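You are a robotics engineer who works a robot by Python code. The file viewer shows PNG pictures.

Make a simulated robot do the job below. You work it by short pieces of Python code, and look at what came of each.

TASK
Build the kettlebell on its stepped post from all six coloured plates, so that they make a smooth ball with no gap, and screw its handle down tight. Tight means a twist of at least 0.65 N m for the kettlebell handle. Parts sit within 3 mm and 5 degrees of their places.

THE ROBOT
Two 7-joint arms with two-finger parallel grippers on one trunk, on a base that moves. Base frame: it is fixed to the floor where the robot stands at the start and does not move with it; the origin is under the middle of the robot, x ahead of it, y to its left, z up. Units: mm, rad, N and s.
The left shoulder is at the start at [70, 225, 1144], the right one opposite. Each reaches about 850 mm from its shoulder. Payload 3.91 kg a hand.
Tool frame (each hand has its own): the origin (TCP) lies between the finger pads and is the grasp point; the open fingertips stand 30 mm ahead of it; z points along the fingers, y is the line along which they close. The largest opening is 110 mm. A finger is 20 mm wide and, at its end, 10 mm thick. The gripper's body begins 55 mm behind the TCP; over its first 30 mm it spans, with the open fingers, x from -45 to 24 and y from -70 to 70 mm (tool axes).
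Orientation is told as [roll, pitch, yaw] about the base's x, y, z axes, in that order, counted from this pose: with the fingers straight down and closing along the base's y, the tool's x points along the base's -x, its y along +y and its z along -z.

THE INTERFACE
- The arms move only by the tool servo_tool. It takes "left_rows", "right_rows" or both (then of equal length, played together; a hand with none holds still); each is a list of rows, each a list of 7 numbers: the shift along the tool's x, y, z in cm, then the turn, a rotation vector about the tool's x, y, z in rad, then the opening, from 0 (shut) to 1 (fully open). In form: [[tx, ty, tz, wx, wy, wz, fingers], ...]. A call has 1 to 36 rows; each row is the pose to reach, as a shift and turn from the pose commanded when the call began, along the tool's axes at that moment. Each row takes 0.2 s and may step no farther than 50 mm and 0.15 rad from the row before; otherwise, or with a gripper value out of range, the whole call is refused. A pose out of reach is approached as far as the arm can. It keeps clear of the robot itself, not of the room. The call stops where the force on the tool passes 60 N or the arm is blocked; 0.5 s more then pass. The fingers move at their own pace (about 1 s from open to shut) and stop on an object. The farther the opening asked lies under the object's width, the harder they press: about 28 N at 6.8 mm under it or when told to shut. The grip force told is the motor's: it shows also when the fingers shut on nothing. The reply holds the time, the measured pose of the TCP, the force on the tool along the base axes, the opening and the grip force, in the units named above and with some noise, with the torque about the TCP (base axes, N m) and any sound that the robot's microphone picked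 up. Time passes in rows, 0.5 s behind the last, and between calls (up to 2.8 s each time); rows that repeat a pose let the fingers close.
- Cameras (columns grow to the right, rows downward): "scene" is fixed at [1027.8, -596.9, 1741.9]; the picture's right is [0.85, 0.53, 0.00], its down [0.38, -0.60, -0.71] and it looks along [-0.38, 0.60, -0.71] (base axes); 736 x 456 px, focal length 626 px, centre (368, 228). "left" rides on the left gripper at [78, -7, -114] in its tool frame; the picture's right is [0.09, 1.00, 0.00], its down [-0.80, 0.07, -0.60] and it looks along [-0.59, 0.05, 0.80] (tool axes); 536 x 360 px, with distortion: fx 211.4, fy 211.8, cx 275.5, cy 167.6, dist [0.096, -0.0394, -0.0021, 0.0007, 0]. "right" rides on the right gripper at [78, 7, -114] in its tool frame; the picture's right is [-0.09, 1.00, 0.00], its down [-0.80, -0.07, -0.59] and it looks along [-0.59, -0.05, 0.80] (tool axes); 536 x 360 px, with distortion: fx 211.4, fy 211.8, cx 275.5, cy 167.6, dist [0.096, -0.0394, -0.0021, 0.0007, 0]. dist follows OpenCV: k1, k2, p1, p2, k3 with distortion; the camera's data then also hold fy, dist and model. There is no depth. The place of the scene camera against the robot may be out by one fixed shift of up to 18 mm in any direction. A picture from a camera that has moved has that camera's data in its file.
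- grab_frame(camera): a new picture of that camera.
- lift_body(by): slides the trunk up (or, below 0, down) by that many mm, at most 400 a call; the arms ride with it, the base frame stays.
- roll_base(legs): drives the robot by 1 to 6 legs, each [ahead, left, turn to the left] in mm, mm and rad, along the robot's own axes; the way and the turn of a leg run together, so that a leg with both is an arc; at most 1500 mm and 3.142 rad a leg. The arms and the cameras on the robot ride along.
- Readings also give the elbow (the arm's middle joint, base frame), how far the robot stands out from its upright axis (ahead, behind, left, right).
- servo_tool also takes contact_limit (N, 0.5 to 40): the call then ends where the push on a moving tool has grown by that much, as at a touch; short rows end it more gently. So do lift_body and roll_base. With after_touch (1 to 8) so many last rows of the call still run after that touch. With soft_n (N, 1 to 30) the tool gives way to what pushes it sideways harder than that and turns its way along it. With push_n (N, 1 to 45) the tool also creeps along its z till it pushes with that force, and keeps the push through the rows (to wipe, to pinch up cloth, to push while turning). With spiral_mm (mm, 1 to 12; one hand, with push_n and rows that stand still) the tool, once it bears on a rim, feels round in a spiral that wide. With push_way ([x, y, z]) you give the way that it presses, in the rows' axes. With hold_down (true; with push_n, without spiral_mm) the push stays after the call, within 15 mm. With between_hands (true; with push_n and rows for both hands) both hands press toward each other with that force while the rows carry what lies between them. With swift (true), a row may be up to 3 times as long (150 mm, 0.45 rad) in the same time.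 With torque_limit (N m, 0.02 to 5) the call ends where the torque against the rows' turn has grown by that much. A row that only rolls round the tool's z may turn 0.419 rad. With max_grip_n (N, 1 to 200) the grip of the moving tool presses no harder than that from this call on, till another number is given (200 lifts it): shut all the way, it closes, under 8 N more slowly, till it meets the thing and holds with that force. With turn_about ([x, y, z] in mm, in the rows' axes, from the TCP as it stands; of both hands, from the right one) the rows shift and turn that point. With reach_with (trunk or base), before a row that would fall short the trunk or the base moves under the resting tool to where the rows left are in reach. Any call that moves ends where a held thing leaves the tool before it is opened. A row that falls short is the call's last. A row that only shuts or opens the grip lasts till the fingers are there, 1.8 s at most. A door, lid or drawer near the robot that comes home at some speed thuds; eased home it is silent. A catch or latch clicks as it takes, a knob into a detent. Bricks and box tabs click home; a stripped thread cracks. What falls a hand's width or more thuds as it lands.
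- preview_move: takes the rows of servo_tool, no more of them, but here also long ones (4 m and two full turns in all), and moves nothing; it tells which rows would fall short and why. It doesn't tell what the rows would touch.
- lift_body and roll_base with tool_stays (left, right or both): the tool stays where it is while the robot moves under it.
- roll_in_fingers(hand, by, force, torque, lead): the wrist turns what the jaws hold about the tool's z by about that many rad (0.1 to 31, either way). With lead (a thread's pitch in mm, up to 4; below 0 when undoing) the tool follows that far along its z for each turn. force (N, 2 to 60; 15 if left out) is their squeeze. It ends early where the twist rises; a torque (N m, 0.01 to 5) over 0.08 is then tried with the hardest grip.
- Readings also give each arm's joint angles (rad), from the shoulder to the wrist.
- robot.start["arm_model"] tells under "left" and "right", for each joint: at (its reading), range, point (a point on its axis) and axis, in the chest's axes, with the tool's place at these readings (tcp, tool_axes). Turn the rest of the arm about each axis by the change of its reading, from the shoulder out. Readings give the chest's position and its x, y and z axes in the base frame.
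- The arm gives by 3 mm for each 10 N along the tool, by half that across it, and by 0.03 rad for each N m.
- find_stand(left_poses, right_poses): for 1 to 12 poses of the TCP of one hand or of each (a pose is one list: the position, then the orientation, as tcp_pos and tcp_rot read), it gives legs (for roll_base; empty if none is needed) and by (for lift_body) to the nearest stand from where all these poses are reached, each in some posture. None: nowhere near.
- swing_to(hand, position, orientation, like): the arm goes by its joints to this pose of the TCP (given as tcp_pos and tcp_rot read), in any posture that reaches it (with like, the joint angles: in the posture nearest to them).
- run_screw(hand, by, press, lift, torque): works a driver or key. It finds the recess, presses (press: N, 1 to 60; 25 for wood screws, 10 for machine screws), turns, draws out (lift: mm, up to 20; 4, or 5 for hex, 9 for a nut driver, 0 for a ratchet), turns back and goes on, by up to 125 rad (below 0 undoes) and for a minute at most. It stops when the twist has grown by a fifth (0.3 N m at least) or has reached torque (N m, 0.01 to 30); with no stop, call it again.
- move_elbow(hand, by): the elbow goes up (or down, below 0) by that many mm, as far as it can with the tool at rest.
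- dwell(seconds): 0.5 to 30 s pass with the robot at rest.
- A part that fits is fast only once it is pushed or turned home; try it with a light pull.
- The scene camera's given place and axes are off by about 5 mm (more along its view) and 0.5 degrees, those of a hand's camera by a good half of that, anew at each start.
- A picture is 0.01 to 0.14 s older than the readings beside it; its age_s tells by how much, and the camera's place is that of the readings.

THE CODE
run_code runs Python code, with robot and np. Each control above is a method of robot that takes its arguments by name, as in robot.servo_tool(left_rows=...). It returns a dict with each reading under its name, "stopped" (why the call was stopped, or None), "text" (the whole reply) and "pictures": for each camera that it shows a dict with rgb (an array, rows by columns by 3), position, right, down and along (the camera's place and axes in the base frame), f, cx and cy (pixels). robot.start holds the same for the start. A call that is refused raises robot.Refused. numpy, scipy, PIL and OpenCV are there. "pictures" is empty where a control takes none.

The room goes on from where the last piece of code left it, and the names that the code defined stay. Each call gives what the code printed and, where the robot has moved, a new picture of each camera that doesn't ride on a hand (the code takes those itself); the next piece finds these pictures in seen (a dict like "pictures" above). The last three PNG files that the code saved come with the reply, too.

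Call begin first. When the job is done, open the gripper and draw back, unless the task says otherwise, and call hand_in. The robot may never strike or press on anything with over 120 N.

Request:
begin()

```text
The code runs in /workdir/runs/start0.
time: 0.0
left_tcp_pos: [447.7, 368.4, 1048.2]
left_tcp_rot: [-0.002, 0.002, 0.0]
left_force: [-0.5, 0.3, 0.2]
left_wrist_torque: [0.0, -0.01, -0.03]
left_finger_gap: 110.1
left_gripper_force: 0.0
left_joint angles: [-0.312, 2.36, 0.353, 1.812, -1.283, 0.696, 2.187]
left_elbow: [155.2, 432.7, 1345.4]
right_tcp_pos: [303.2, -49.7, 1115.2]
right_tcp_rot: [0.0, 0.001, 0.0]
right_force: [0.7, 0.5, -1.0]
right_wrist_torque: [0.0, 0.0, -0.01]
right_finger_gap: 109.7
right_gripper_force: 0.0
right_joint angles: [2.485, 0.48, -1.599, 2.138, -1.436, 0.892, -3.002]
right_elbow: [238.0, -345.9, 1361.0]
trunk travel left (down, up): [-639.0, 301.0]
robot x, y, heading: [2.7, 2.8, -0.003]
stands out: [500.0, 265.0, 513.0, 404.0]
chest position: [3.5, 0.3, 1143.6]
chest axes: [[1.0, 0.0, -0.0032], [0.0, 1.0, -0.0011], [0.0032, 0.0011, 1.0]]
at 0 s; pictures: scene
```

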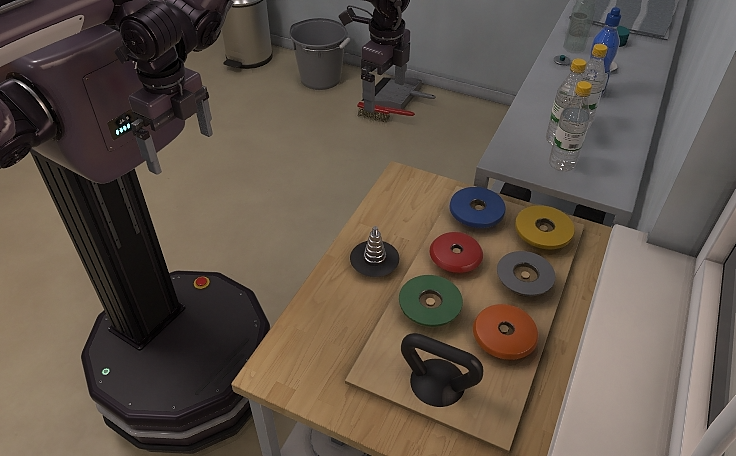

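```python
from PIL import Image
import cv2, json
print(robot.start.keys())
print(robot.start.get('arm_model'))
s=robot.grab_frame(camera='scene')
print(s.keys())
p=s['pictures']['scene']
print({k:v for k,v in p.items() if k!='rgb'})
im=Image.fromarray(p['rgb']).crop((330,170,610,430)).resize((1120,1040),Image.LANCZOS); im.save('s.png')
for c in ['left','right']:
    q=robot.grab_frame(camera=c)['pictures'][c]
    print({k:v for k,v in q.items() if k!='rgb'})
    Image.fromarray(q['rgb']).resize((1072,720),Image.LANCZOS).save(c+'.png')
```

```text
dict_keys(['stopped', 'text', 'time', 'left_tcp_pos', 'left_tcp_rot', 'left_force', 'left_wrist_torque', 'left_finger_gap', 'left_gripper_force', 'left_joint angles', 'left_elbow', 'right_tcp_pos', 'right_tcp_rot', 'right_force', 'right_wrist_torque', 'right_finger_gap', 'right_gripper_force', 'right_joint angles', 'right_elbow', 'trunk travel left (down, up)', 'robot x, y, heading', 'stands out', 'chest position', 'chest axes', 'pictures', 'arm_model'])
{'left': {'at': [-0.31189, 2.35916, 0.35238, 1.8113, -1.28352, 0.69586, 2.18637], 'range': [[-1.15192, 2.96706], [-0.40143, 2.56563], [-2.56563, 2.56563], [0.03491, 2.51327], [-1.46608, 1.46608], [-2.00713, 2.00713], [-3.00197, 3.00197]], 'point': [[66.4, 153.7, 0.6], [66.4, 223.7, 0.7], [85.7, 287.1, 61.5], [150.4, 430.1, 202.5], [412.5, 327.1, 154.6], [440.6, 366.4, 97.3], [440.9, 366.5, 42.3]], 'axis': [[0.0, -1.0, -0.0011], [0.9527, 0.0003, -0.3039], [-0.2155, -0.7043, -0.6764], [0.1277, 0.6664, -0.7345], [-0.4399, -0.6257, -0.6442], [-0.8163, 0.5776, -0.0036], [-0.0054, -0.0013, 1.0]], 'slides': [False, False, False, False, False, False, False], 'tcp': [441.6, 366.7, -92.7], 'tool_axes': [[-1.0, 0.0001, -0.0054], [0.0001, 1.0, 0.0013], [0.0054, 0.0013, -1.0]]}, 'right': {'at':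 [2.485, 0.47962, -1.5989, 2.13785, -1.43676, 0.89169, -3.00232], 'range': [[-1.15192, 2.96706], [-0.40143, 2.56563], [-2.56563, 2.56563], [0.03491, 2.51327], [-1.46608, 1.46608], [-2.00713, 2.00713], [-3.00197, 3.00197]], 'point': [[66.4, -156.3, 0.2], [66.4, -226.3, 0.2], [114.9, -267.9, 63.5], [234.2, -347.2, 218.3], [236.8, -61.7, 210.4], [294.8, -53.5, 163.7], [295.1, -53.4, 108.7]], 'axis': [[0.0, -1.0, -0.0011], [0.794, 0.0007, -0.6079], [0.5393, -0.4623, 0.7039], [-0.7859, 0.0242, 0.6179], [0.6175, 0.0861, 0.7819], [-0.139, 0.9903, 0.0007], [0.0059, 0.0015, -1.0]], 'slides': [False, False, False, False, False, False, False], 'tcp': [295.9, -53.2, -26.3], 'tool_axes': [[-1.0, -0.0002, -0.0059], [-0.0002, 1.0, 0.0015], [0.0059, 0.0015, -1.0]]}}
dict_keys(['stopped', 'text', 'taken', 'pictures'])
{'position': array([1027.8, -596.9, 1741.9]), 'right': array([0.8465, 0.5324, 0.    ]), 'down': array([ 0.3763, -0.5983, -0.7074]), 'along': array([-0.3766,  0.5988, -0.7068]), 'f': 626.4, 'cx': 368.0, 'cy': 228.0, 'age_s': 0.049}
{'position': array([ 370.1,  361.8, 1161. ]), 'right': array([-0.0874,  0.9961, -0.0018]), 'down': array([0.8019, 0.0713, 0.5931]), 'along': array([ 0.591 ,  0.0505, -0.8052]), 'f': 211.4, 'cx': 275.5, 'cy': 167.6, 'fy': 211.8, 'dist': array([ 0.096 , -0.0394, -0.0021,  0.0007,  0.    ]), 'model': 'radial', 'age_s': 0.021}
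{'position': array([ 224.8,  -44. , 1230.6]), 'right': array([8.84e-02, 9.96e-01, 4.00e-04]), 'down': array([ 0.8004, -0.0713,  0.5951]), 'along': array([ 0.5929, -0.0523, -0.8036]), 'f': 211.4, 'cx': 275.5, 'cy': 167.6, 'fy': 211.8, 'dist': array([ 0.096 , -0.0394, -0.0021,  0.0007,  0.    ]), 'model': 'radial', 'age_s': 0.024}
at 0 s; pictures: s.png, left.png, right.png
```

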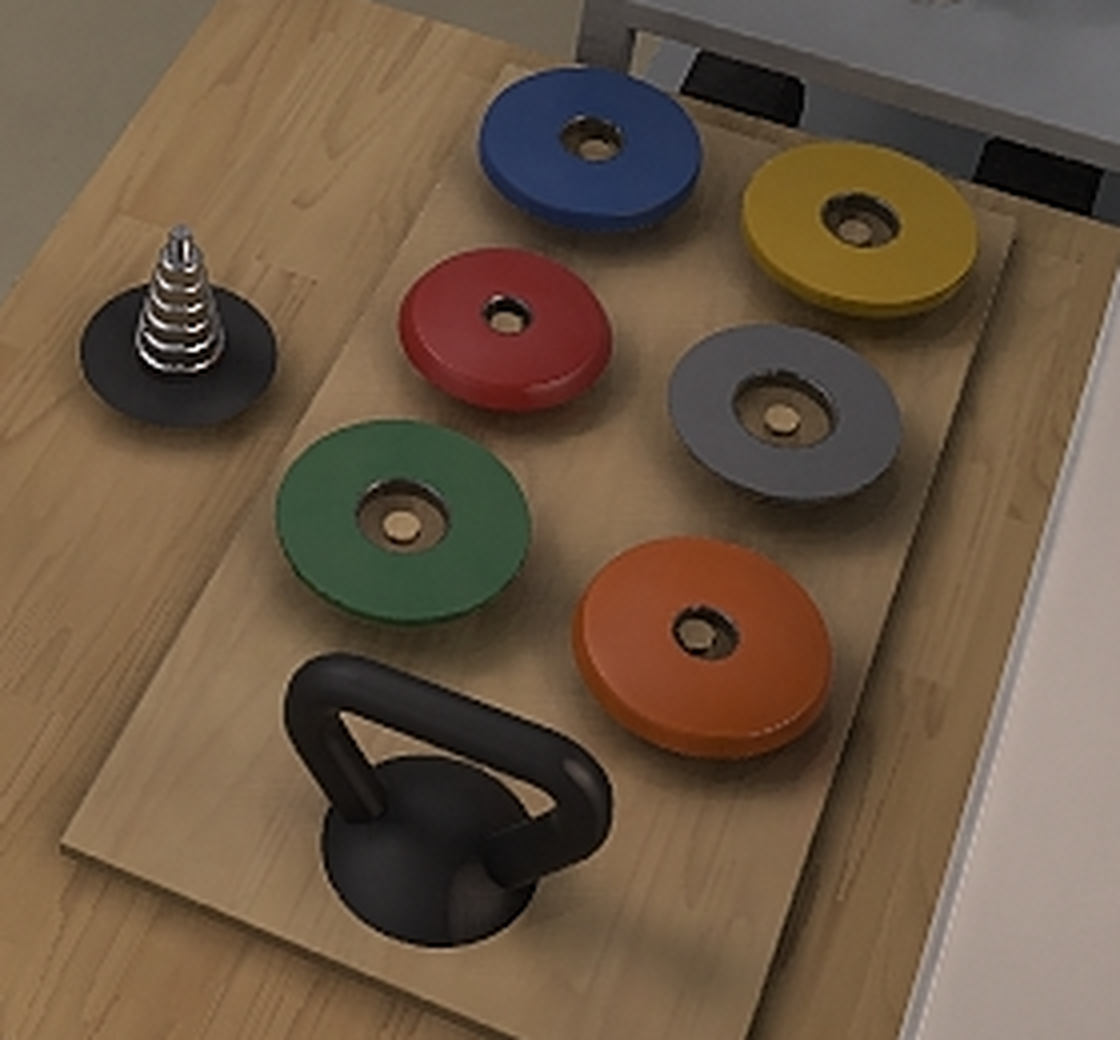

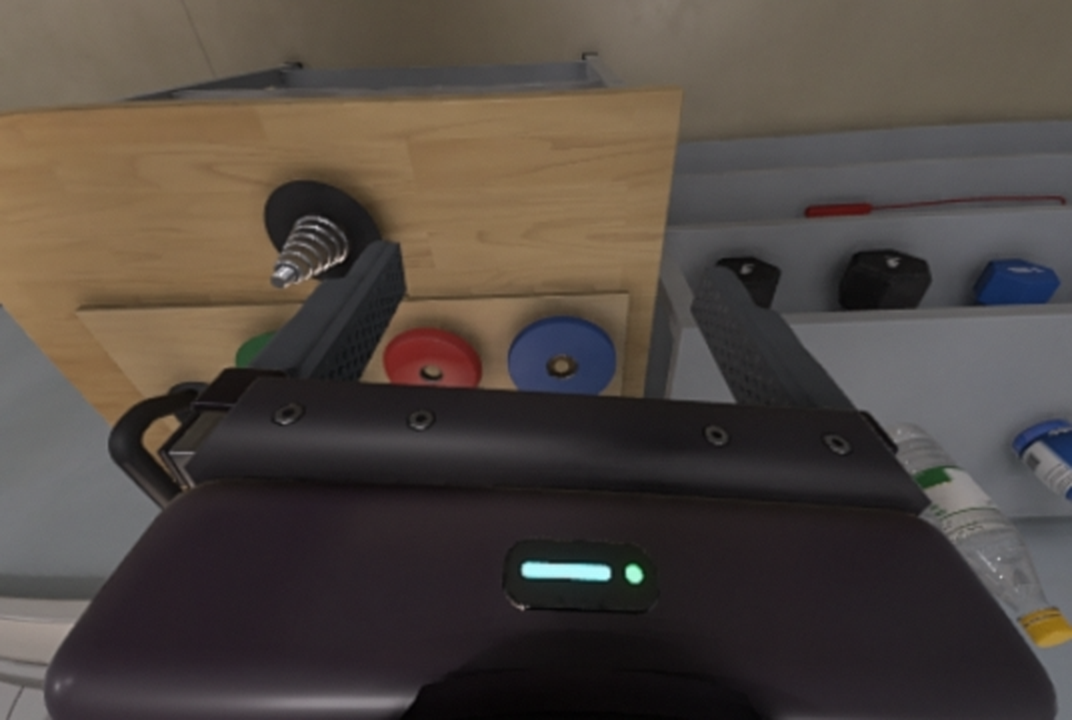

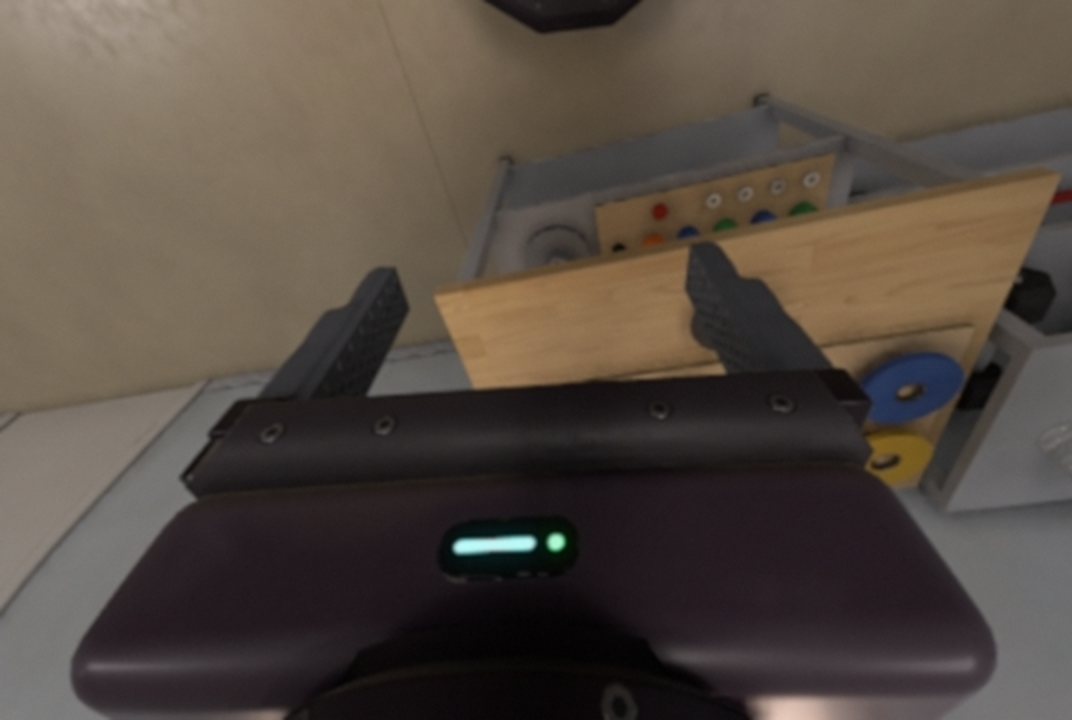

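```python
from scipy.spatial.transform import Rotation as Ro
from scipy.optimize import least_squares
np.set_printoptions(precision=3,suppress=True,linewidth=160)
def camK(p):
    K=np.array([[p['f'],0,p['cx']],[0,p.get('fy',p['f']),p['cy']],[0,0,1.]])
    d=np.array(p.get('dist',np.zeros(5)),float)
    R=np.array([p['right'],p['down'],p['along']],float)
    u,_,vt=np.linalg.svd(R); R=u@vt
    return K,d,R,np.array(p['position'],float)
def ray(p,uv):
    K,d,R,c=camK(p)
    n=cv2.undistortPointsIter(np.array(uv,float).reshape(-1,1,2),K,d,None,None,(3,50,1e-9)).reshape(-1,2)
    v=np.c_[n,np.ones(len(n))]@R
    v/=np.linalg.norm(v,axis=1)[:,None]
    return c,(v[0] if np.ndim(uv)==1 else v)
def proj(p,X):
    K,d,R,c=camK(p)
    Y=(np.array(X,float).reshape(-1,3)-c)@R.T
    uv=cv2.projectPoints(Y,np.zeros(3),np.zeros(3),K,d)[0].reshape(-1,2)
    return uv[0] if np.ndim(X)==1 else uv
def onz(p,uv,z):
    c,v=ray(p,uv)
    if v.ndim==1: return c+v*(z-c[2])/v[2]
    return c+v*((z-c[2])/v[:,2])[:,None]
def tri(obs):
    A=np.zeros((3,3));b=np.zeros(3)
    rs=[ray(p,uv) for p,uv in obs]
    for c,v in rs:
        M=np.eye(3)-np.outer(v,v);A+=M;b+=M@c
    X=np.linalg.solve(A,b)
    return X,[round(float(np.linalg.norm(np.cross(X-c,v))),1) for c,v in rs]
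def grab(c): return robot.grab_frame(camera=c)['pictures'][c]
def save(p,name,box=None,k=2):
    im=Image.fromarray(p['rgb'] if isinstance(p,dict) else p)
    if box: im=im.crop(box)
    im.resize((int(im.width*k),int(im.height*k)),Image.LANCZOS).save(name)
S0=grab('scene');L0=grab('left');R0=grab('right')
f=lambda x,y:(330+x/4-.5,170+y/4-.5)
g=lambda x,y:(x/2-.5,y/2-.5)
print('post top',tri([(S0,f(181,232)),(L0,g(283,276))]))
print('blue',tri([(S0,f(592,137)),(L0,g(562,366)),(R0,g(909,391))]))
print('red',tri([(S0,f(507,315)),(L0,g(432,373))]))
print('board corner',tri([(S0,f(63,846)),(L0,g(79,310))]))
print('table corner',tri([(S0,(392,162)),(L0,g(683,89)),(R0,g(1059,173))]))
print('table corner',tri([(S0,(232,385)),(R0,g(436,294))]))
```

```text
post top (array([560.868, 163.251, 851.279]), [4.2, 4.2])
blue (array([685.865, 402.42 , 790.391]), [2.2, 2.9, 1.1])
red (array([707.574, 253.114, 791.965]), [2.0, 2.0])
board corner (array([ 675.109, -116.094,  763.578]), [2.2, 2.2])
table corner (array([416.929, 478.813, 743.302]), [5.0, 6.4, 2.4])
table corner (array([ 501.441, -221.663,  744.413]), [0.9, 0.9])
at 0 s; pictures: none, as the robot has not moved
```

```python
pl={'blue':[(592,137),(479,140),(702,155),(560,135),(624,141)],
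'yellow':[(860,217),(742,210),(977,235),(821,213),(900,222)],
'red':[(507,315),(399,322),(613,340),(482,313),(531,318)],
'grey':[(783,410),(667,400),(902,428),(732,405),(835,415)],
'green':[(403,516),(275,513),(531,528),(356,513),(451,520)],
'orange':[(706,632),(572,630),(832,665),(672,629),(740,636)]}
for k,v in pl.items():
    P=[onz(S0,f(*u),790) for u in v]
    print(k,P[0],np.linalg.norm(P[1]-P[2]),np.linalg.norm(P[3]-P[4]))
P=[onz(S0,f(*u),765) for u in [(178,352),(80,352),(278,355)]];print(P[0],np.linalg.norm(P[1]-P[2]))
P=[onz(S0,f(*u),765) for u in [(430,860),(322,845),(538,885)]];print(P[0],np.linalg.norm(P[1]-P[2]))
for uv in [(392,162),(232,385),(612,227),(550,455)]: print(onz(S0,uv,745))
print(robot.start['text'])
```

```text
blue [687.056 404.906 790.   ] 123.25384174567007 35.50599509446112
yellow [837.081 423.987 790.   ] 124.56315727661381 41.93832780906231
red [707.936 256.898 790.   ] 110.207274992949 25.403708284908312
grey [854.558 271.876 790.   ] 116.03339004283785 50.98036833628718
green [725.028 110.445 790.   ] 123.16776022366105 45.78409641751864
orange [876.328 124.792 790.   ] 118.54287826872581 31.166354798770186
[564.795 163.022 765.   ] 104.25045603007207
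[818.439 -35.251 765.   ] 95.70991648505803
[422.619 478.799 745.   ]
[ 502.258 -221.121  745.   ]
[960.723 543.348 745.   ]
[1033.702  -41.421  745.   ]
time: 0.0
left_tcp_pos: [447.7, 368.4, 1048.2]
left_tcp_rot: [-0.002, 0.002, 0.0]
left_force: [-0.5, 0.3, 0.2]
left_wrist_torque: [0.0, -0.01, -0.03]
left_finger_gap: 110.1
left_gripper_force: 0.0
left_joint angles: [-0.312, 2.36, 0.353, 1.812, -1.283, 0.696, 2.187]
left_elbow: [155.2, 432.7, 1345.4]
right_tcp_pos: [303.2, -49.7, 1115.2]
right_tcp_rot: [0.0, 0.001, 0.0]
right_force: [0.7, 0.5, -1.0]
right_wrist_torque: [0.0, 0.0, -0.01]
right_finger_gap: 109.7
right_gripper_force: 0.0
right_joint angles: [2.485, 0.48, -1.599, 2.138, -1.436, 0.892, -3.002]
right_elbow: [238.0, -345.9, 1361.0]
trunk travel left (down, up): [-639.0, 301.0]
robot x, y, heading: [2.7, 2.8, -0.003]
stands out: [500.0, 265.0, 513.0, 404.0]
chest position: [3.5, 0.3, 1143.6]
chest axes: [[1.0, 0.0, -0.0032], [0.0, 1.0, -0.0011], [0.0032, 0.0011, 1.0]]
at 0 s; pictures: none, as the robot has not moved
```

```python
RD=np.diag([-1.,1,-1])
def rpy2R(r): return Ro.from_euler('xyz',r).as_matrix()@RD
def R2rpy(R): return Ro.from_matrix(R@RD).as_euler('xyz')
ST=dict(robot.start)
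GR={'left':1.0,'right':1.0}
def upd(r):
    for k,v in r.items():
        if k!='pictures': ST[k]=v
    return r
def pose(h): return np.array(ST[h+'_tcp_pos'],float),rpy2R(ST[h+'_tcp_rot'])
def brief(r=None):
    r=r or ST
    print('t',r['time'],'stopped',r['stopped'])
    for h in ['left','right']:
        print(' ',h,r[h+'_tcp_pos'],r[h+'_tcp_rot'],'F',r[h+'_force'],'T',r[h+'_wrist_torque'],'gap',r[h+'_finger_gap'],r[h+'_gripper_force'])
print('bottle cap',tri([(S0,(583,89)),(L0,g(1046,628))]))
print('leg',tri([(L0,g(592,57)),(R0,g(762,100))]),onz(L0,g(592,57),0),onz(L0,g(292,66),0),onz(R0,g(505,160),0))
print('gray table',onz(S0,(477,167),745),onz(S0,(633,211),745),tri([(S0,(477,167)),(L0,g(692,316)),(R0,g(1032,345))]))
save(S0,'s.png',(60,200,460,456),3)
```

```text
bottle cap (array([764.311, 790.957, 963.183]), [49.0, 49.0])
leg (array([444.243, 452.575,  24.217]), [3.9, 3.9]) [442.097 455.887   0.   ] [ 525.929 -213.603    0.   ] [ 526.066 -199.335   -0.   ]
gray table [612.174 574.713 745.   ] [986.168 621.346 745.   ] (array([623.364, 537.414, 774.337]), [2.4, 8.4, 6.6])
at 0 s; pictures: s.png
```

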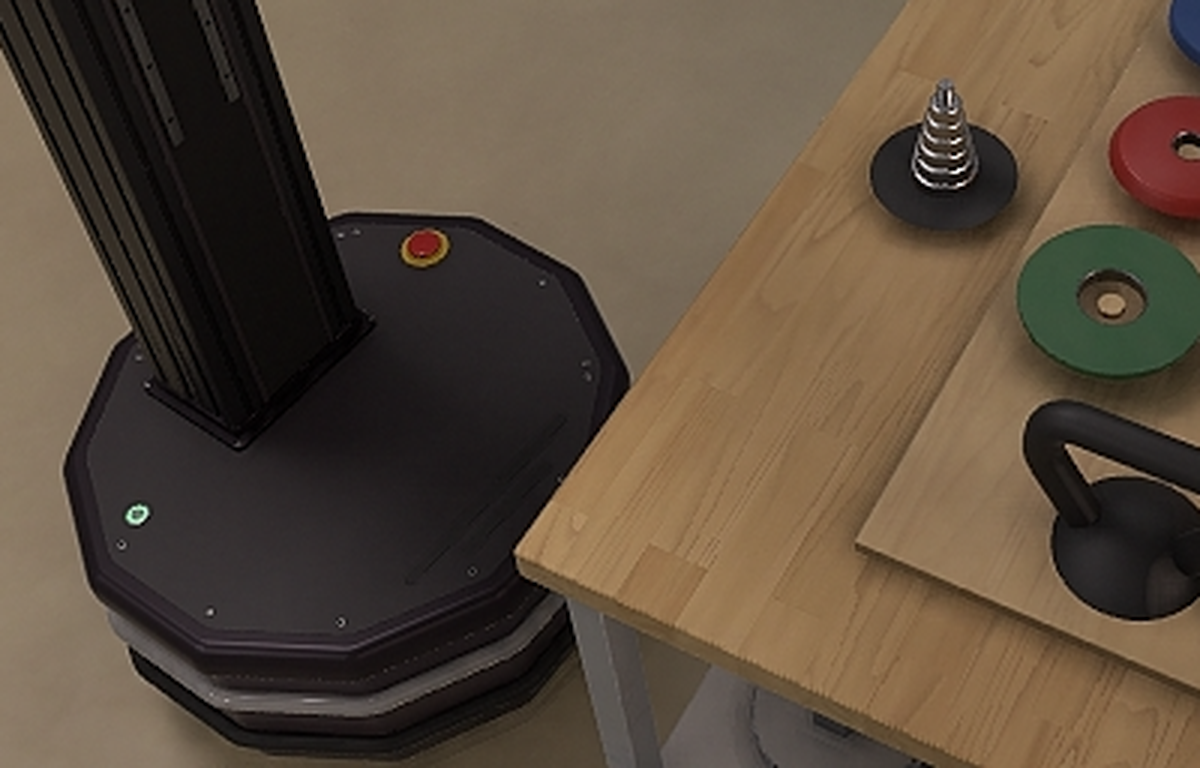

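```python
for z in [200,250,300]:
    print(z,[onz(S0,(60+x/3,200+y/3),z)[:2].round() for x,y in [(65,470),(200,650),(345,655),(495,590),(628,385),(580,272),(478,218),(335,213)]])
def mkrows(h,wps,step=25,astep=0.1,n=None,grip=None,base=None):
    p0,R0=base if base is not None else pose(h)
    gq=GR[h] if grip is None else grip
    rows=[];pa,Ra=p0,R0
    for i,(pb,Rb) in enumerate(wps):
        pb=np.array(pb,float)
        w=Ro.from_matrix(Ra.T@Rb).as_rotvec()
        m=n[i] if n is not None else nseg(pa,Ra,pb,Rb,step,astep)
        for j in range(1,m+1):
            t=j/m
            p=pa+(pb-pa)*t;R=Ra@Ro.from_rotvec(w*t).as_matrix()
            rows.append(list(R0.T@(p-p0)/10)+list(Ro.from_matrix(R0.T@R).as_rotvec())+[gq])
        pa,Ra=pb,Rb
    return [[float(x) for x in r] for r in rows]
def nseg(pa,Ra,pb,Rb,step,astep):
    return max(1,int(np.ceil(np.linalg.norm(np.array(pb)-pa)/step)),int(np.ceil(np.linalg.norm(Ro.from_matrix(Ra.T@Rb).as_rotvec())/astep)))
def plan(left=None,right=None,step=25,astep=0.1,gl=None,gr=None):
    W={h:w for h,w in [('left',left),('right',right)] if w is not None}
    W={h:(w if isinstance(w,list) else [w]) for h,w in W.items()}
    ns=[]
    for h,w in W.items():
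        a=pose(h);nn=[]
        for b in w: nn.append(nseg(a[0],a[1],b[0],b[1],step,astep));a=(np.array(b[0],float),b[1])
        ns.append(nn)
    n=np.max(ns,0)
    return {h+'_rows':mkrows(h,w,n=n,grip={'left':gl,'right':gr}[h]) for h,w in W.items()}
def move(left=None,right=None,step=25,astep=0.1,gl=None,gr=None,hold=0,show=True,**kw):
    A=plan(left,right,step,astep,gl,gr)
    for k in A: A[k]+= [A[k][-1]]*hold
    r=upd(robot.servo_tool(**A,**kw))
    if gl is not None: GR['left']=gl
    if gr is not None: GR['right']=gr
    if show: brief(r)
    return r
def prev(left=None,right=None,step=50,astep=0.15):
    r=robot.preview_move(**plan(left,right,step,astep)); print(r['text']); return r
```

```text
200 [array([-214., -176.]), array([  40., -239.]), array([ 153., -174.]), array([223., -54.]), array([182., 191.]), array([ 48., 279.]), array([-93., 278.]), array([-230.,  201.])]
250 [array([-174., -190.]), array([  72., -251.]), array([ 181., -187.]), array([249., -71.]), array([210., 166.]), array([ 80., 250.]), array([-57., 250.]), array([-189.,  175.])]
300 [array([-133., -203.]), array([ 104., -262.]), array([ 210., -201.]), array([275., -89.]), array([237., 140.]), array([112., 222.]), array([-21., 221.]), array([-148.,  149.])]
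at 0 s; pictures: none, as the robot has not moved
```

```python
r=move(left=([400,230,1080],rpy2R([0,0,0])),right=([380,-120,1080],rpy2R([0,0,0])))
r=upd(robot.roll_base(legs=[[0,165,0.0],[0,0,0.116],[145,0,0]]))
print(r['text'])
for c in ['left','right']: save(grab(c),c+'.png')
```

```text
t 2.2 stopped None
  left [405.2, 251.4, 1074.4] [0.002, 0.001, 0.0] F [-0.1, 0.3, 0.1] T [-0.01, 0.01, -0.01] gap 110.1 0.0
  right [353.3, -95.7, 1092.6] [0.002, -0.001, -0.007] F [-0.1, -0.9, 0.7] T [0.0, 0.0, -0.01] gap 109.7 0.0
time: 5.3
left_tcp_pos: [524.0, 476.9, 1073.9]
left_tcp_rot: [0.001, 0.004, 0.117]
left_force: [0.4, 1.5, -0.5]
left_wrist_torque: [-0.03, 0.05, -0.03]
left_finger_gap: 110.1
left_gripper_force: 0.1
left_joint angles: [-0.274, 2.417, 0.63, 2.061, -1.281, 0.785, 2.578]
left_elbow: [249.5, 609.6, 1362.5]
right_tcp_pos: [510.9, 125.5, 1092.2]
right_tcp_rot: [0.003, 0.002, 0.109]
right_force: [0.9, -0.2, -0.7]
right_wrist_torque: [-0.02, 0.06, -0.03]
right_finger_gap: 109.7
right_gripper_force: 0.1
right_joint angles: [2.965, 0.405, -2.311, 2.185, -0.791, 0.984, -3.004]
right_elbow: [316.7, -132.3, 1420.2]
trunk travel left (down, up): [-639.0, 301.0]
robot x, y, heading: [147.8, 179.2, 0.12]
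stands out: [461.0, 265.0, 495.0, 403.0]
chest position: [155.6, 181.1, 1143.8]
chest axes: [[0.9931, 0.1167, -0.0075], [-0.1167, 0.9932, -0.0007], [0.0074, 0.0016, 1.0]]
at 5 s; pictures: scene, left.png, right.png
```

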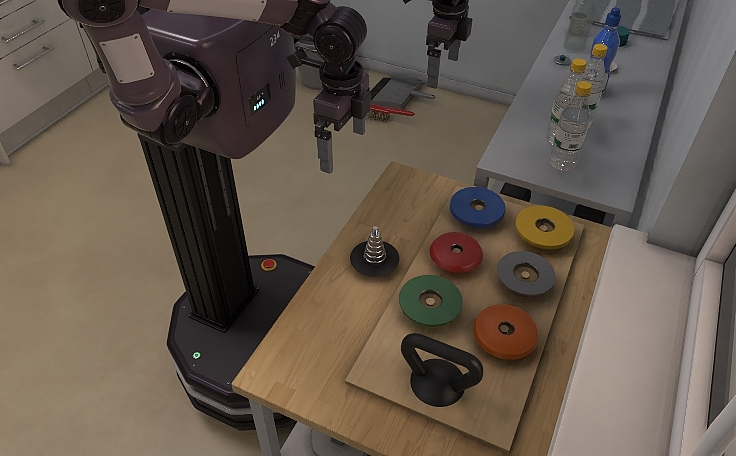

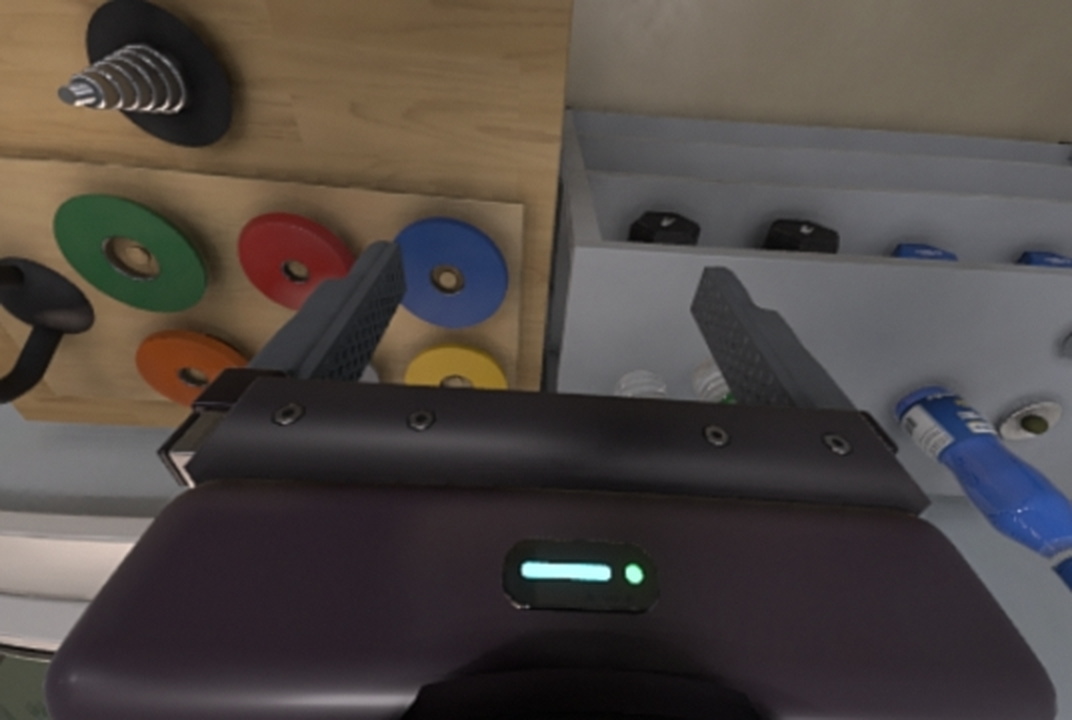

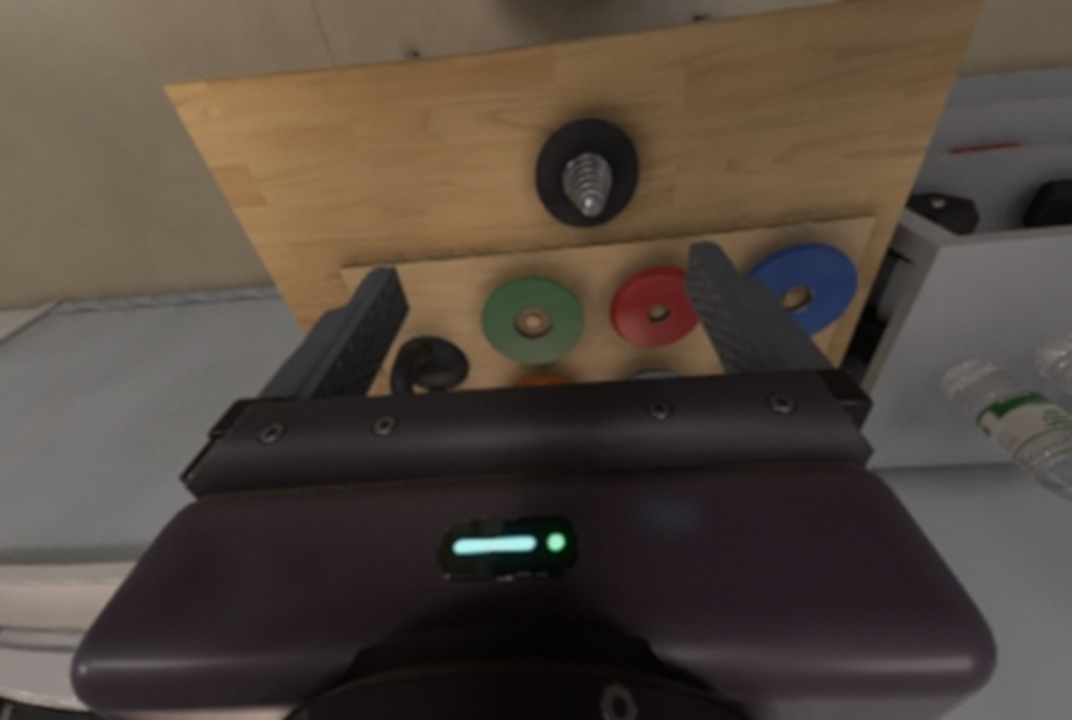

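```python
AM=robot.start['arm_model']
def chest():
    return np.array(ST['chest position'],float),np.array(ST['chest axes'],float).T
def fk(h,q,ch=None,full=False):
    m=AM[h];R=np.eye(3);t=np.zeros(3);pts=[]
    for i in range(7):
        a=np.array(m['axis'][i]);a=a/np.linalg.norm(a);p=np.array(m['point'][i])
        pts.append(R@p+t)
        Ri=Ro.from_rotvec(a*(q[i]-m['at'][i])).as_matrix()
        t=t+R@(p-Ri@p);R=R@Ri
    c,C=ch or chest()
    P=c+C@(R@np.array(m['tcp'])+t);Rt=C@R@np.array(m['tool_axes']).T
    if full: return P,Rt,np.array([c+C@x for x in pts])
    return P,Rt
for h in ['left','right']:
    P,Rt,pts=fk(h,ST[h+'_joint angles'],full=True);print(P,R2rpy(Rt),ST[h+'_tcp_pos'],pts[3],ST[h+'_elbow'])
def iks(h,P,R,n=40,ch=None,seed=0):
    rng=np.random.default_rng(seed);rg=np.array(AM[h]['range']);mid=rg.mean(1);hw=(rg[:,1]-rg[:,0])/2
    out=[]
    def res(q):
        p,r=fk(h,q,ch)
        return np.r_[(p-P),200*Ro.from_matrix(R.T@r).as_rotvec(),3*((q-mid)/hw)**3]
    for k in range(n):
        s=least_squares(res,mid+hw*rng.uniform(-.9,.9,7),bounds=(rg[:,0],rg[:,1]),max_nfev=60)
        if np.linalg.norm(s.fun[:6])<2 and not any(np.abs(s.x-o).max()<0.3 for o in out): out.append(s.x)
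    for q in out:
        print(h,q.round(2),'margin',round(float((hw-np.abs(q-mid)).min()),2),'elbow',fk(h,q,ch,True)[2][3].round())
    return out
TH=0.113
U=np.array([np.cos(TH),np.sin(TH),0]);V=np.array([-np.sin(TH),np.cos(TH),0]);Z=np.array([0,0,1.])
def sideR(h,tilt=0.25,fwd=0.0,yaw=0.0):
    s=1 if h=='left' else -1
    R=rpy2R([0,0,-s*np.pi/2])
    R=Ro.from_rotvec([-s*tilt,0,0]).as_matrix()@R
    R=Ro.from_rotvec([0,-fwd,0]).as_matrix()@R
    return Ro.from_rotvec([0,0,TH+yaw]).as_matrix()@R
print(sideR('left'))
import time;t0=time.time()
for nm,c in [('post',[562,163,830]),('yellow',[837,424,810]),('orange',[876,125,810])]:
    print(nm)
    for h,s in [('left',1),('right',-1)]: iks(h,np.array(c)+s*65*V,sideR(h),n=10)
print(time.time()-t0)
```

```text
[ 520.849  476.068 1076.033] [0.002 0.    0.118] [524.0, 476.9, 1073.9] [ 252.124  608.953 1362.938] [249.5, 609.6, 1362.5]
[ 507.757  123.739 1093.432] [ 0.003 -0.002  0.109] [510.9, 125.5, 1092.2] [ 323.649 -132.461 1418.042] [316.7, -132.3, 1420.2]
[[-0.109  0.994  0.028]
 [ 0.963  0.113 -0.246]
 [-0.247 -0.    -0.969]]
post
left [ 1.69  0.43 -1.9   1.9  -1.02  0.04  1.45] margin 0.44 elbow [ 460.  552. 1171.]
right [-1.06  2.46  0.73  2.09 -0.71  0.18  1.32] margin 0.09 elbow [ 486. -187. 1248.]
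right [ 1.67  0.87 -1.89  2.05 -1.09  0.04  1.17] margin 0.37 elbow [ 480. -226. 1158.]
yellow
left [ 1.18  0.04  0.28  0.31 -0.08 -1.51 -1.64] margin 0.27 elbow [ 475.  461. 1047.]
orange
right [ 1.21  0.01  0.26  0.27 -0.05 -1.48 -1.62] margin 0.23 elbow [ 533.  -10. 1053.]
9.446953296661377
at 5 s; pictures: none, as the robot has not moved
```

```python
def swing(h,P,R,like=None):
    kw={} if like is None else {'like':[float(x) for x in like]}
    r=upd(robot.swing_to(hand=h,position=[float(x) for x in P],orientation=[float(x) for x in R2rpy(R)],**kw))
    brief(r);print(r[h+'_joint angles'],r[h+'_elbow']);return r
Pr=np.array([560,20,1030.]);Rr=sideR('right',0.25,0.2)
sol=iks('right',Pr,Rr,n=10)
Pl=np.array([520,400,1030.]);Rl=sideR('left',0.25,0.2)
sol=iks('left',Pl,Rl,n=10)
sol=iks('left',np.array([560,400,830.]),rpy2R([0,-0.6,TH]),n=10)
```

```text
right [-0.19  2.14  0.55  2.34 -0.99  0.52  1.22] margin 0.17 elbow [ 326. -276. 1307.]
right [ 2.37  1.21 -1.9   2.31 -1.37  0.42  1.15] margin 0.1 elbow [ 371. -297. 1228.]
left [-0.33  2.19  0.7   2.33 -0.97  0.5   1.31] margin 0.18 elbow [ 242.  655. 1314.]
left [ 2.35  1.1  -1.9   2.3  -1.3   0.41  1.25] margin 0.17 elbow [ 277.  682. 1246.]
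left [ 1.26  0.99 -1.57  2.27 -1.21 -0.86  2.68] margin 0.24 elbow [ 339.  669. 1088.]
left [-1.15  2.42  0.75  2.3  -0.85 -0.69  2.94] margin 0.0 elbow [ 393.  623. 1225.]
left [-0.22  0.23 -0.1   2.31 -0.63 -1.44  0.86] margin 0.2 elbow [141. 470. 854.]
at 5 s; pictures: none, as the robot has not moved
```

```python
r=swing('right',Pr,Rr,[2.37,1.21,-1.9,2.31,-1.37,0.42,1.15])
r=swing('left',np.array([520,400,1000.]),rpy2R([0,-0.4,TH]),[1.7,0.99,-1.7,2.27,-1.21,-0.5,2.68])
for c in ['left','right']: save(grab(c),c+'.png')
```

```text
t 11.2 stopped None
  left [522.0, 477.3, 1074.8] [0.003, -0.002, 0.116] F [0.3, 0.0, 0.3] T [0.05, 0.01, 0.01] gap 110.1 0.0
  right [559.6, 20.5, 1031.1] [-0.206, -0.244, 1.736] F [0.2, -0.5, 0.6] T [0.03, -0.04, -0.01] gap 109.7 0.0
[2.438, 1.19, -1.986, 2.307, -1.332, 0.424, 1.155] [368.3, -296.9, 1235.6]
Traceback (most recent call last):
  File "code9", line 3, in <module>
    r=swing('left',np.array([520,400,1000.]),rpy2R([0,-0.4,TH]),[1.7,0.99,-1.7,2.27,-1.21,-0.5,2.68])
  File "code8", line 4, in swing
    r=upd(robot.swing_to(hand=h,position=[float(x) for x in P],orientation=[float(x) for x in R2rpy(R)],**kw))
          ~~~~~~~~~~~~~~^^^^^^^^^^^^^^^^^^^^^^^^^^^^^^^^^^^^^^^^^^^^^^^^^^^^^^^^^^^^^^^^^^^^^^^^^^^^^^^^^^^^^
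Refused: it found no way there; nothing moved
at 11 s; pictures: scene
```

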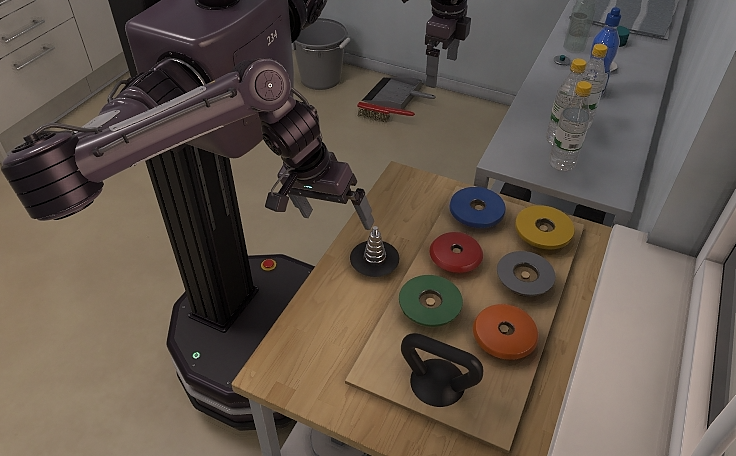

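```python
def pathdev(h,q0,q1):
    P=np.array([fk(h,np.array(q0)+(np.array(q1)-q0)*t)[0] for t in np.linspace(0,1,21)])
    a,b=P[0],P[-1];d=b-a
    t=np.clip((P-a)@d/(d@d),0,1)
    return np.linalg.norm(P-a-t[:,None]*d,axis=1).max().round(),(P[:,2].min()-min(a[2],b[2])).round(),P.min(0).round(),P.max(0).round()
q0=np.array(ST['left_joint angles'])
for P in [[520,400,1030],[480,500,1080],[450,560,1050],[500,420,1120]]:
    for q in iks('left',np.array(P,float),Rl,n=6): print('   ',P,pathdev('left',q0,q))
```

```text
left [-0.34  2.2   0.7   2.32 -0.97  0.49  1.3 ] margin 0.2 elbow [ 241.  652. 1315.]
    [520, 400, 1030] (np.float64(9.0), np.float64(0.0), array([ 519.,  400., 1030.]), array([ 523.,  475., 1077.]))
left [ 0.29  2.17  0.13  2.28 -1.06  0.75  0.95] margin 0.23 elbow [ 132.  650. 1315.]
    [480, 500, 1080] (np.float64(13.0), np.float64(0.0), array([ 480.,  475., 1077.]), array([ 519.,  505., 1084.]))
left [ 0.55  2.19 -0.28  2.28 -1.08  0.72  0.7 ] margin 0.23 elbow [  91.  647. 1300.]
    [450, 560, 1050] (np.float64(25.0), np.float64(0.0), array([ 450.,  475., 1050.]), array([ 519.,  562., 1081.]))
left [-0.01  2.23  0.61  2.24 -1.05  0.8   1.24] margin 0.27 elbow [ 183.  639. 1339.]
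    [500, 420, 1120] (np.float64(2.0), np.float64(0.0), array([ 500.,  420., 1077.]), array([ 519.,  475., 1120.]))
at 11 s; pictures: none, as the robot has not moved
```

```python
for q1 in [[2.35,1.1,-1.9,2.3,-1.3,0.41,1.25],[1.9,1.1,-1.6,2.2,-1.2,0.1,1.6],[1.9,1.3,-1.5,2.2,-1.2,0.2,1.6],[1.7,1.2,-1.3,2.2,-1.2,0.2,1.6]]:
    P,R=fk('left',q1);print(q1,P,R2rpy(R),pathdev('left',q0,q1))
```

```text
[2.35, 1.1, -1.9, 2.3, -1.3, 0.41, 1.25] [ 516.128  398.674 1031.378] [ 0.203 -0.242 -1.503] (np.float64(114.0), np.float64(0.0), array([ 479.,  394., 1031.]), array([ 519.,  582., 1094.]))
[1.9, 1.1, -1.6, 2.2, -1.2, 0.1, 1.6] [ 584.345  377.84  1006.951] [ 0.197 -0.485 -1.078] (np.float64(121.0), np.float64(0.0), array([ 500.,  378., 1007.]), array([ 584.,  593., 1089.]))
[1.9, 1.3, -1.5, 2.2, -1.2, 0.2, 1.6] [ 582.935  426.074 1045.585] [ 0.145 -0.611 -0.925] (np.float64(127.0), np.float64(-6.0), array([ 497.,  426., 1039.]), array([ 583.,  600., 1096.]))
[1.7, 1.2, -1.3, 2.2, -1.2, 0.2, 1.6] [ 581.607  378.569 1043.709] [ 0.112 -0.641 -1.017] (np.float64(111.0), np.float64(-6.0), array([ 503.,  379., 1038.]), array([ 582.,  585., 1092.]))
at 11 s; pictures: none, as the robot has not moved
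```

```python
q1=[2.35,1.1,-1.9,2.3,-1.3,0.41,1.25]
r=swing('left',Pl,Rl,q1)
for c in ['left','right']: save(grab(c),c+'.png')
```

```text
t 17.5 stopped None
  left [520.7, 398.9, 1030.9] [0.203, -0.251, -1.505] F [1.0, -0.5, -0.3] T [0.0, 0.01, 0.0] gap 110.1 0.1
  right [560.2, 20.1, 1030.2] [-0.206, -0.244, 1.736] F [-0.2, -0.1, 0.1] T [0.01, 0.01, 0.02] gap 109.7 0.0
[2.346, 1.105, -1.901, 2.299, -1.292, 0.403, 1.246] [272.5, 679.2, 1246.8]
at 17 s; pictures: scene, left.png, right.png
```

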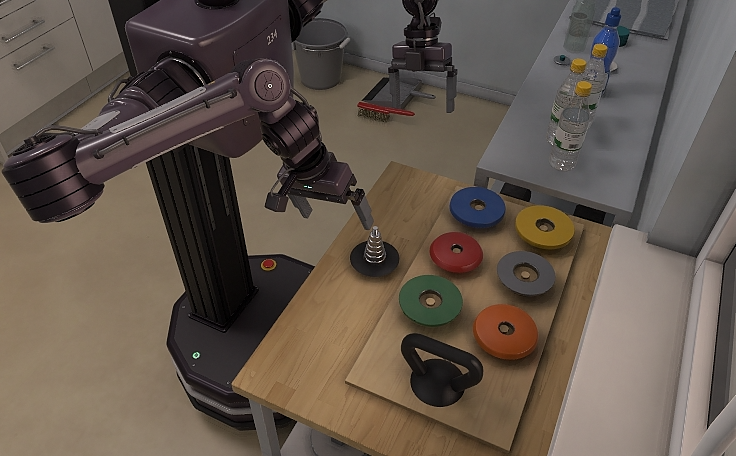

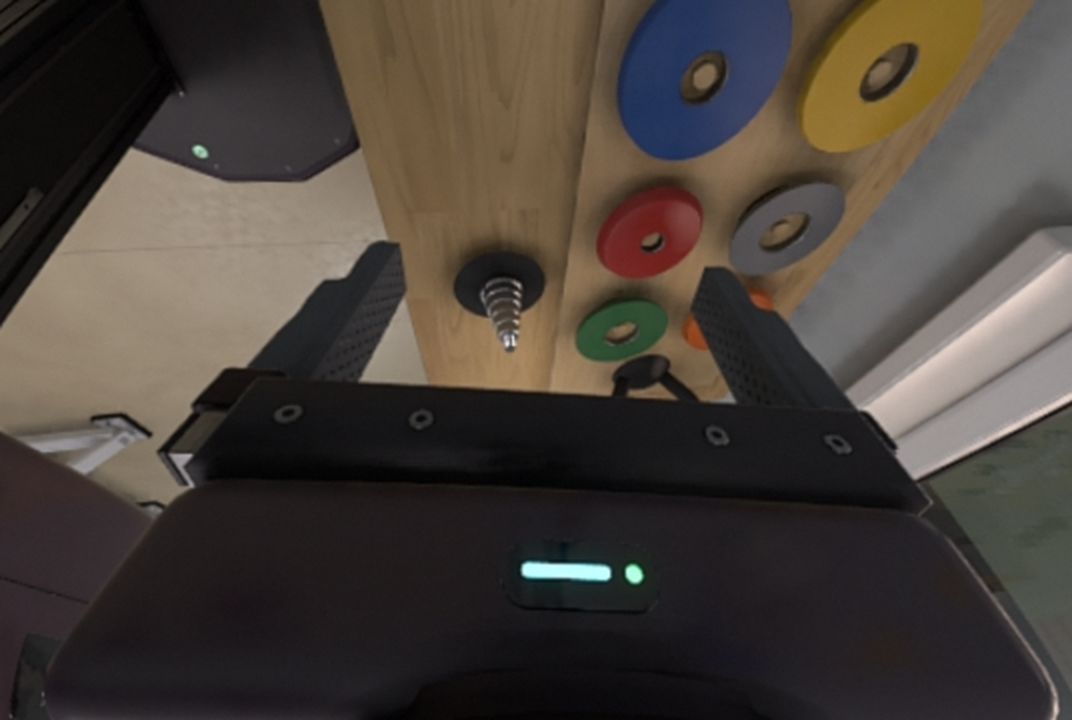

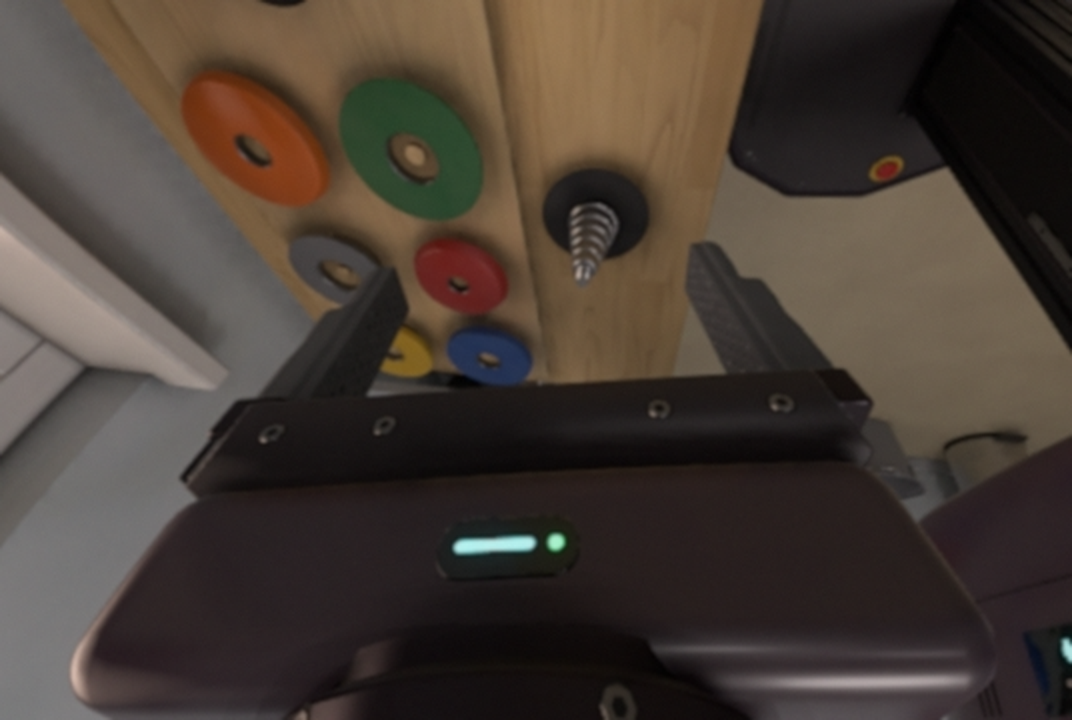

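```python
def T(u,v,z): return u*U+v*V+z*Z
def uvz(P): P=np.array(P);return np.stack([P@U,P@V,P@Z],-1)
VIEWS={}
VIEWS['L1']=grab('left');VIEWS['R1']=grab('right')
tg=(T(575,215,830),sideR('left',0.7,0.0))
prev(left=tg)
r=move(left=[(T(575,260,930),sideR('left',0.5,0.1)),tg],hold=2)
VIEWS['L2']=grab('left');save(VIEWS['L2'],'left.png',(0,0,536,220),3)
```

```text
every row is in reach
t 20.6 stopped None
  left [547.6, 280.7, 829.9] [0.002, -0.695, -1.457] F [-0.3, 0.1, 0.3] T [-0.01, -0.01, -0.04] gap 110.1 0.0
  right [560.3, 19.8, 1030.2] [-0.206, -0.244, 1.736] F [0.2, 0.8, 0.4] T [-0.01, -0.01, 0.0] gap 109.7 0.0
at 21 s; pictures: scene, left.png
```

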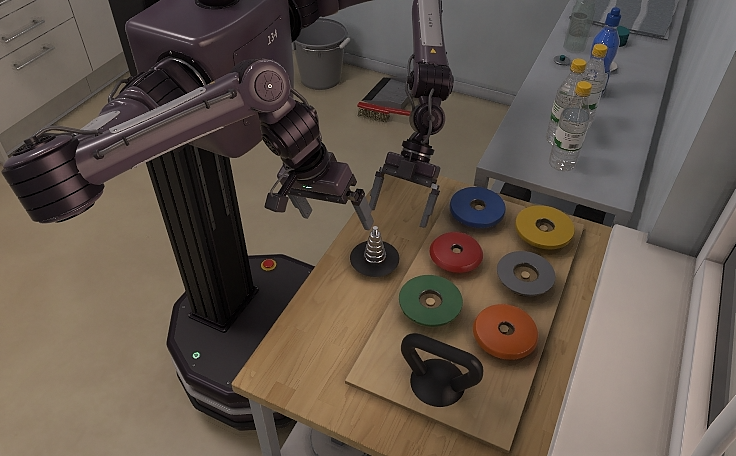

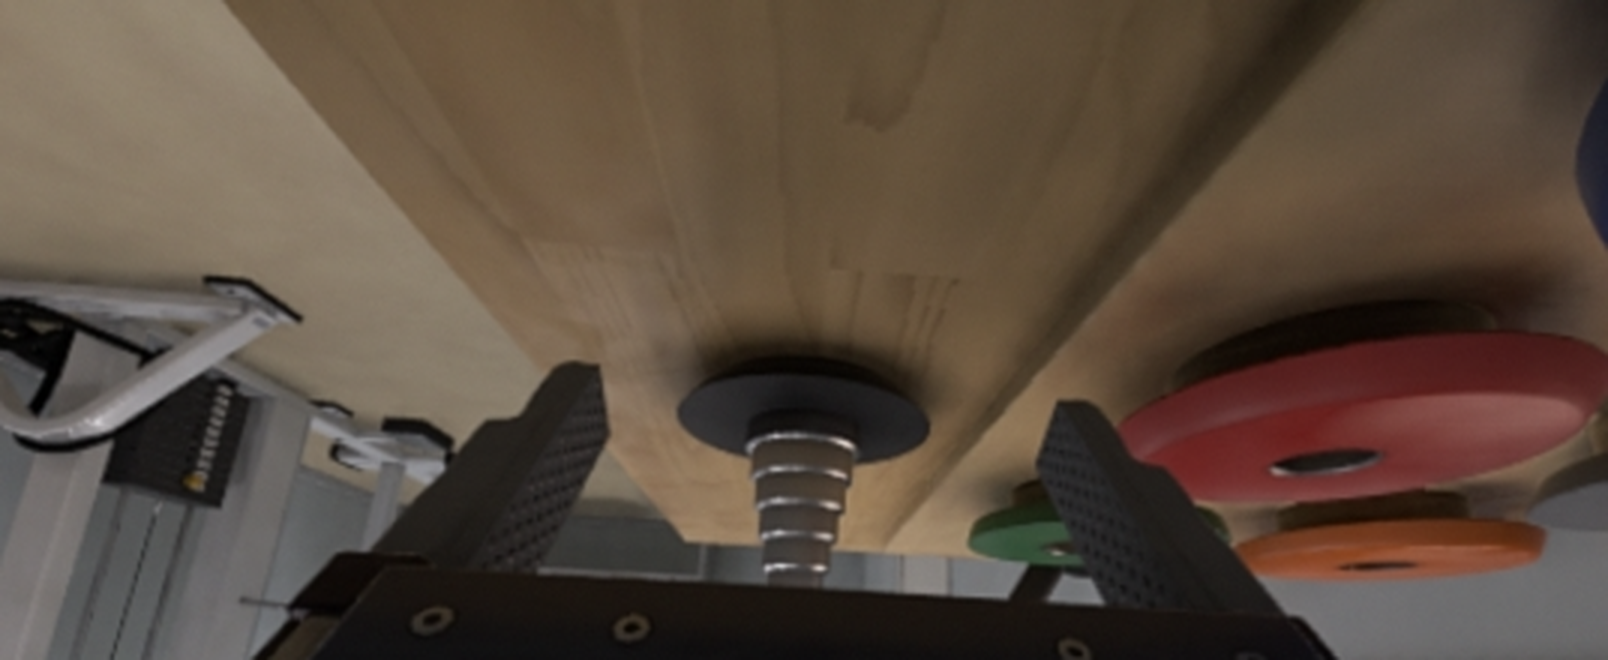

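```python
def saver(p,name,box=None,k=3):
    im=Image.fromarray(p['rgb'])
    if box: im=im.crop(box)
    im.resize((int(im.width*k),int(im.height*k)),Image.LANCZOS).rotate(180).save(name)
r=move(left=(T(577,130,860),sideR('left',0.75,0.0)),hold=3)
VIEWS['L3']=grab('left');saver(VIEWS['L3'],'a.png',(0,0,536,220),3)
r=move(left=(T(577,105,900),sideR('left',0.0,0.0)),hold=3)
VIEWS['L4']=grab('left');saver(VIEWS['L4'],'b.png',(0,0,536,220),3)
```

```text
t 22.1 stopped None
  left [558.1, 193.3, 860.3] [0.004, -0.747, -1.467] F [-1.1, 0.5, -0.6] T [0.01, 0.03, 0.01] gap 110.1 0.1
  right [560.1, 19.6, 1030.2] [-0.206, -0.244, 1.736] F [0.5, -0.5, -0.6] T [0.01, -0.01, 0.01] gap 109.7 0.1
t 25.2 stopped None
  left [559.1, 169.8, 898.4] [-0.001, -0.003, -1.453] F [-0.3, -0.1, 0.0] T [-0.01, -0.01, -0.02] gap 110.1 0.0
  right [560.1, 19.0, 1029.3] [-0.206, -0.246, 1.736] F [-0.6, -0.3, -1.1] T [0.0, 0.01, 0.03] gap 109.7 0.0
at 25 s; pictures: scene, a.png, b.png
```

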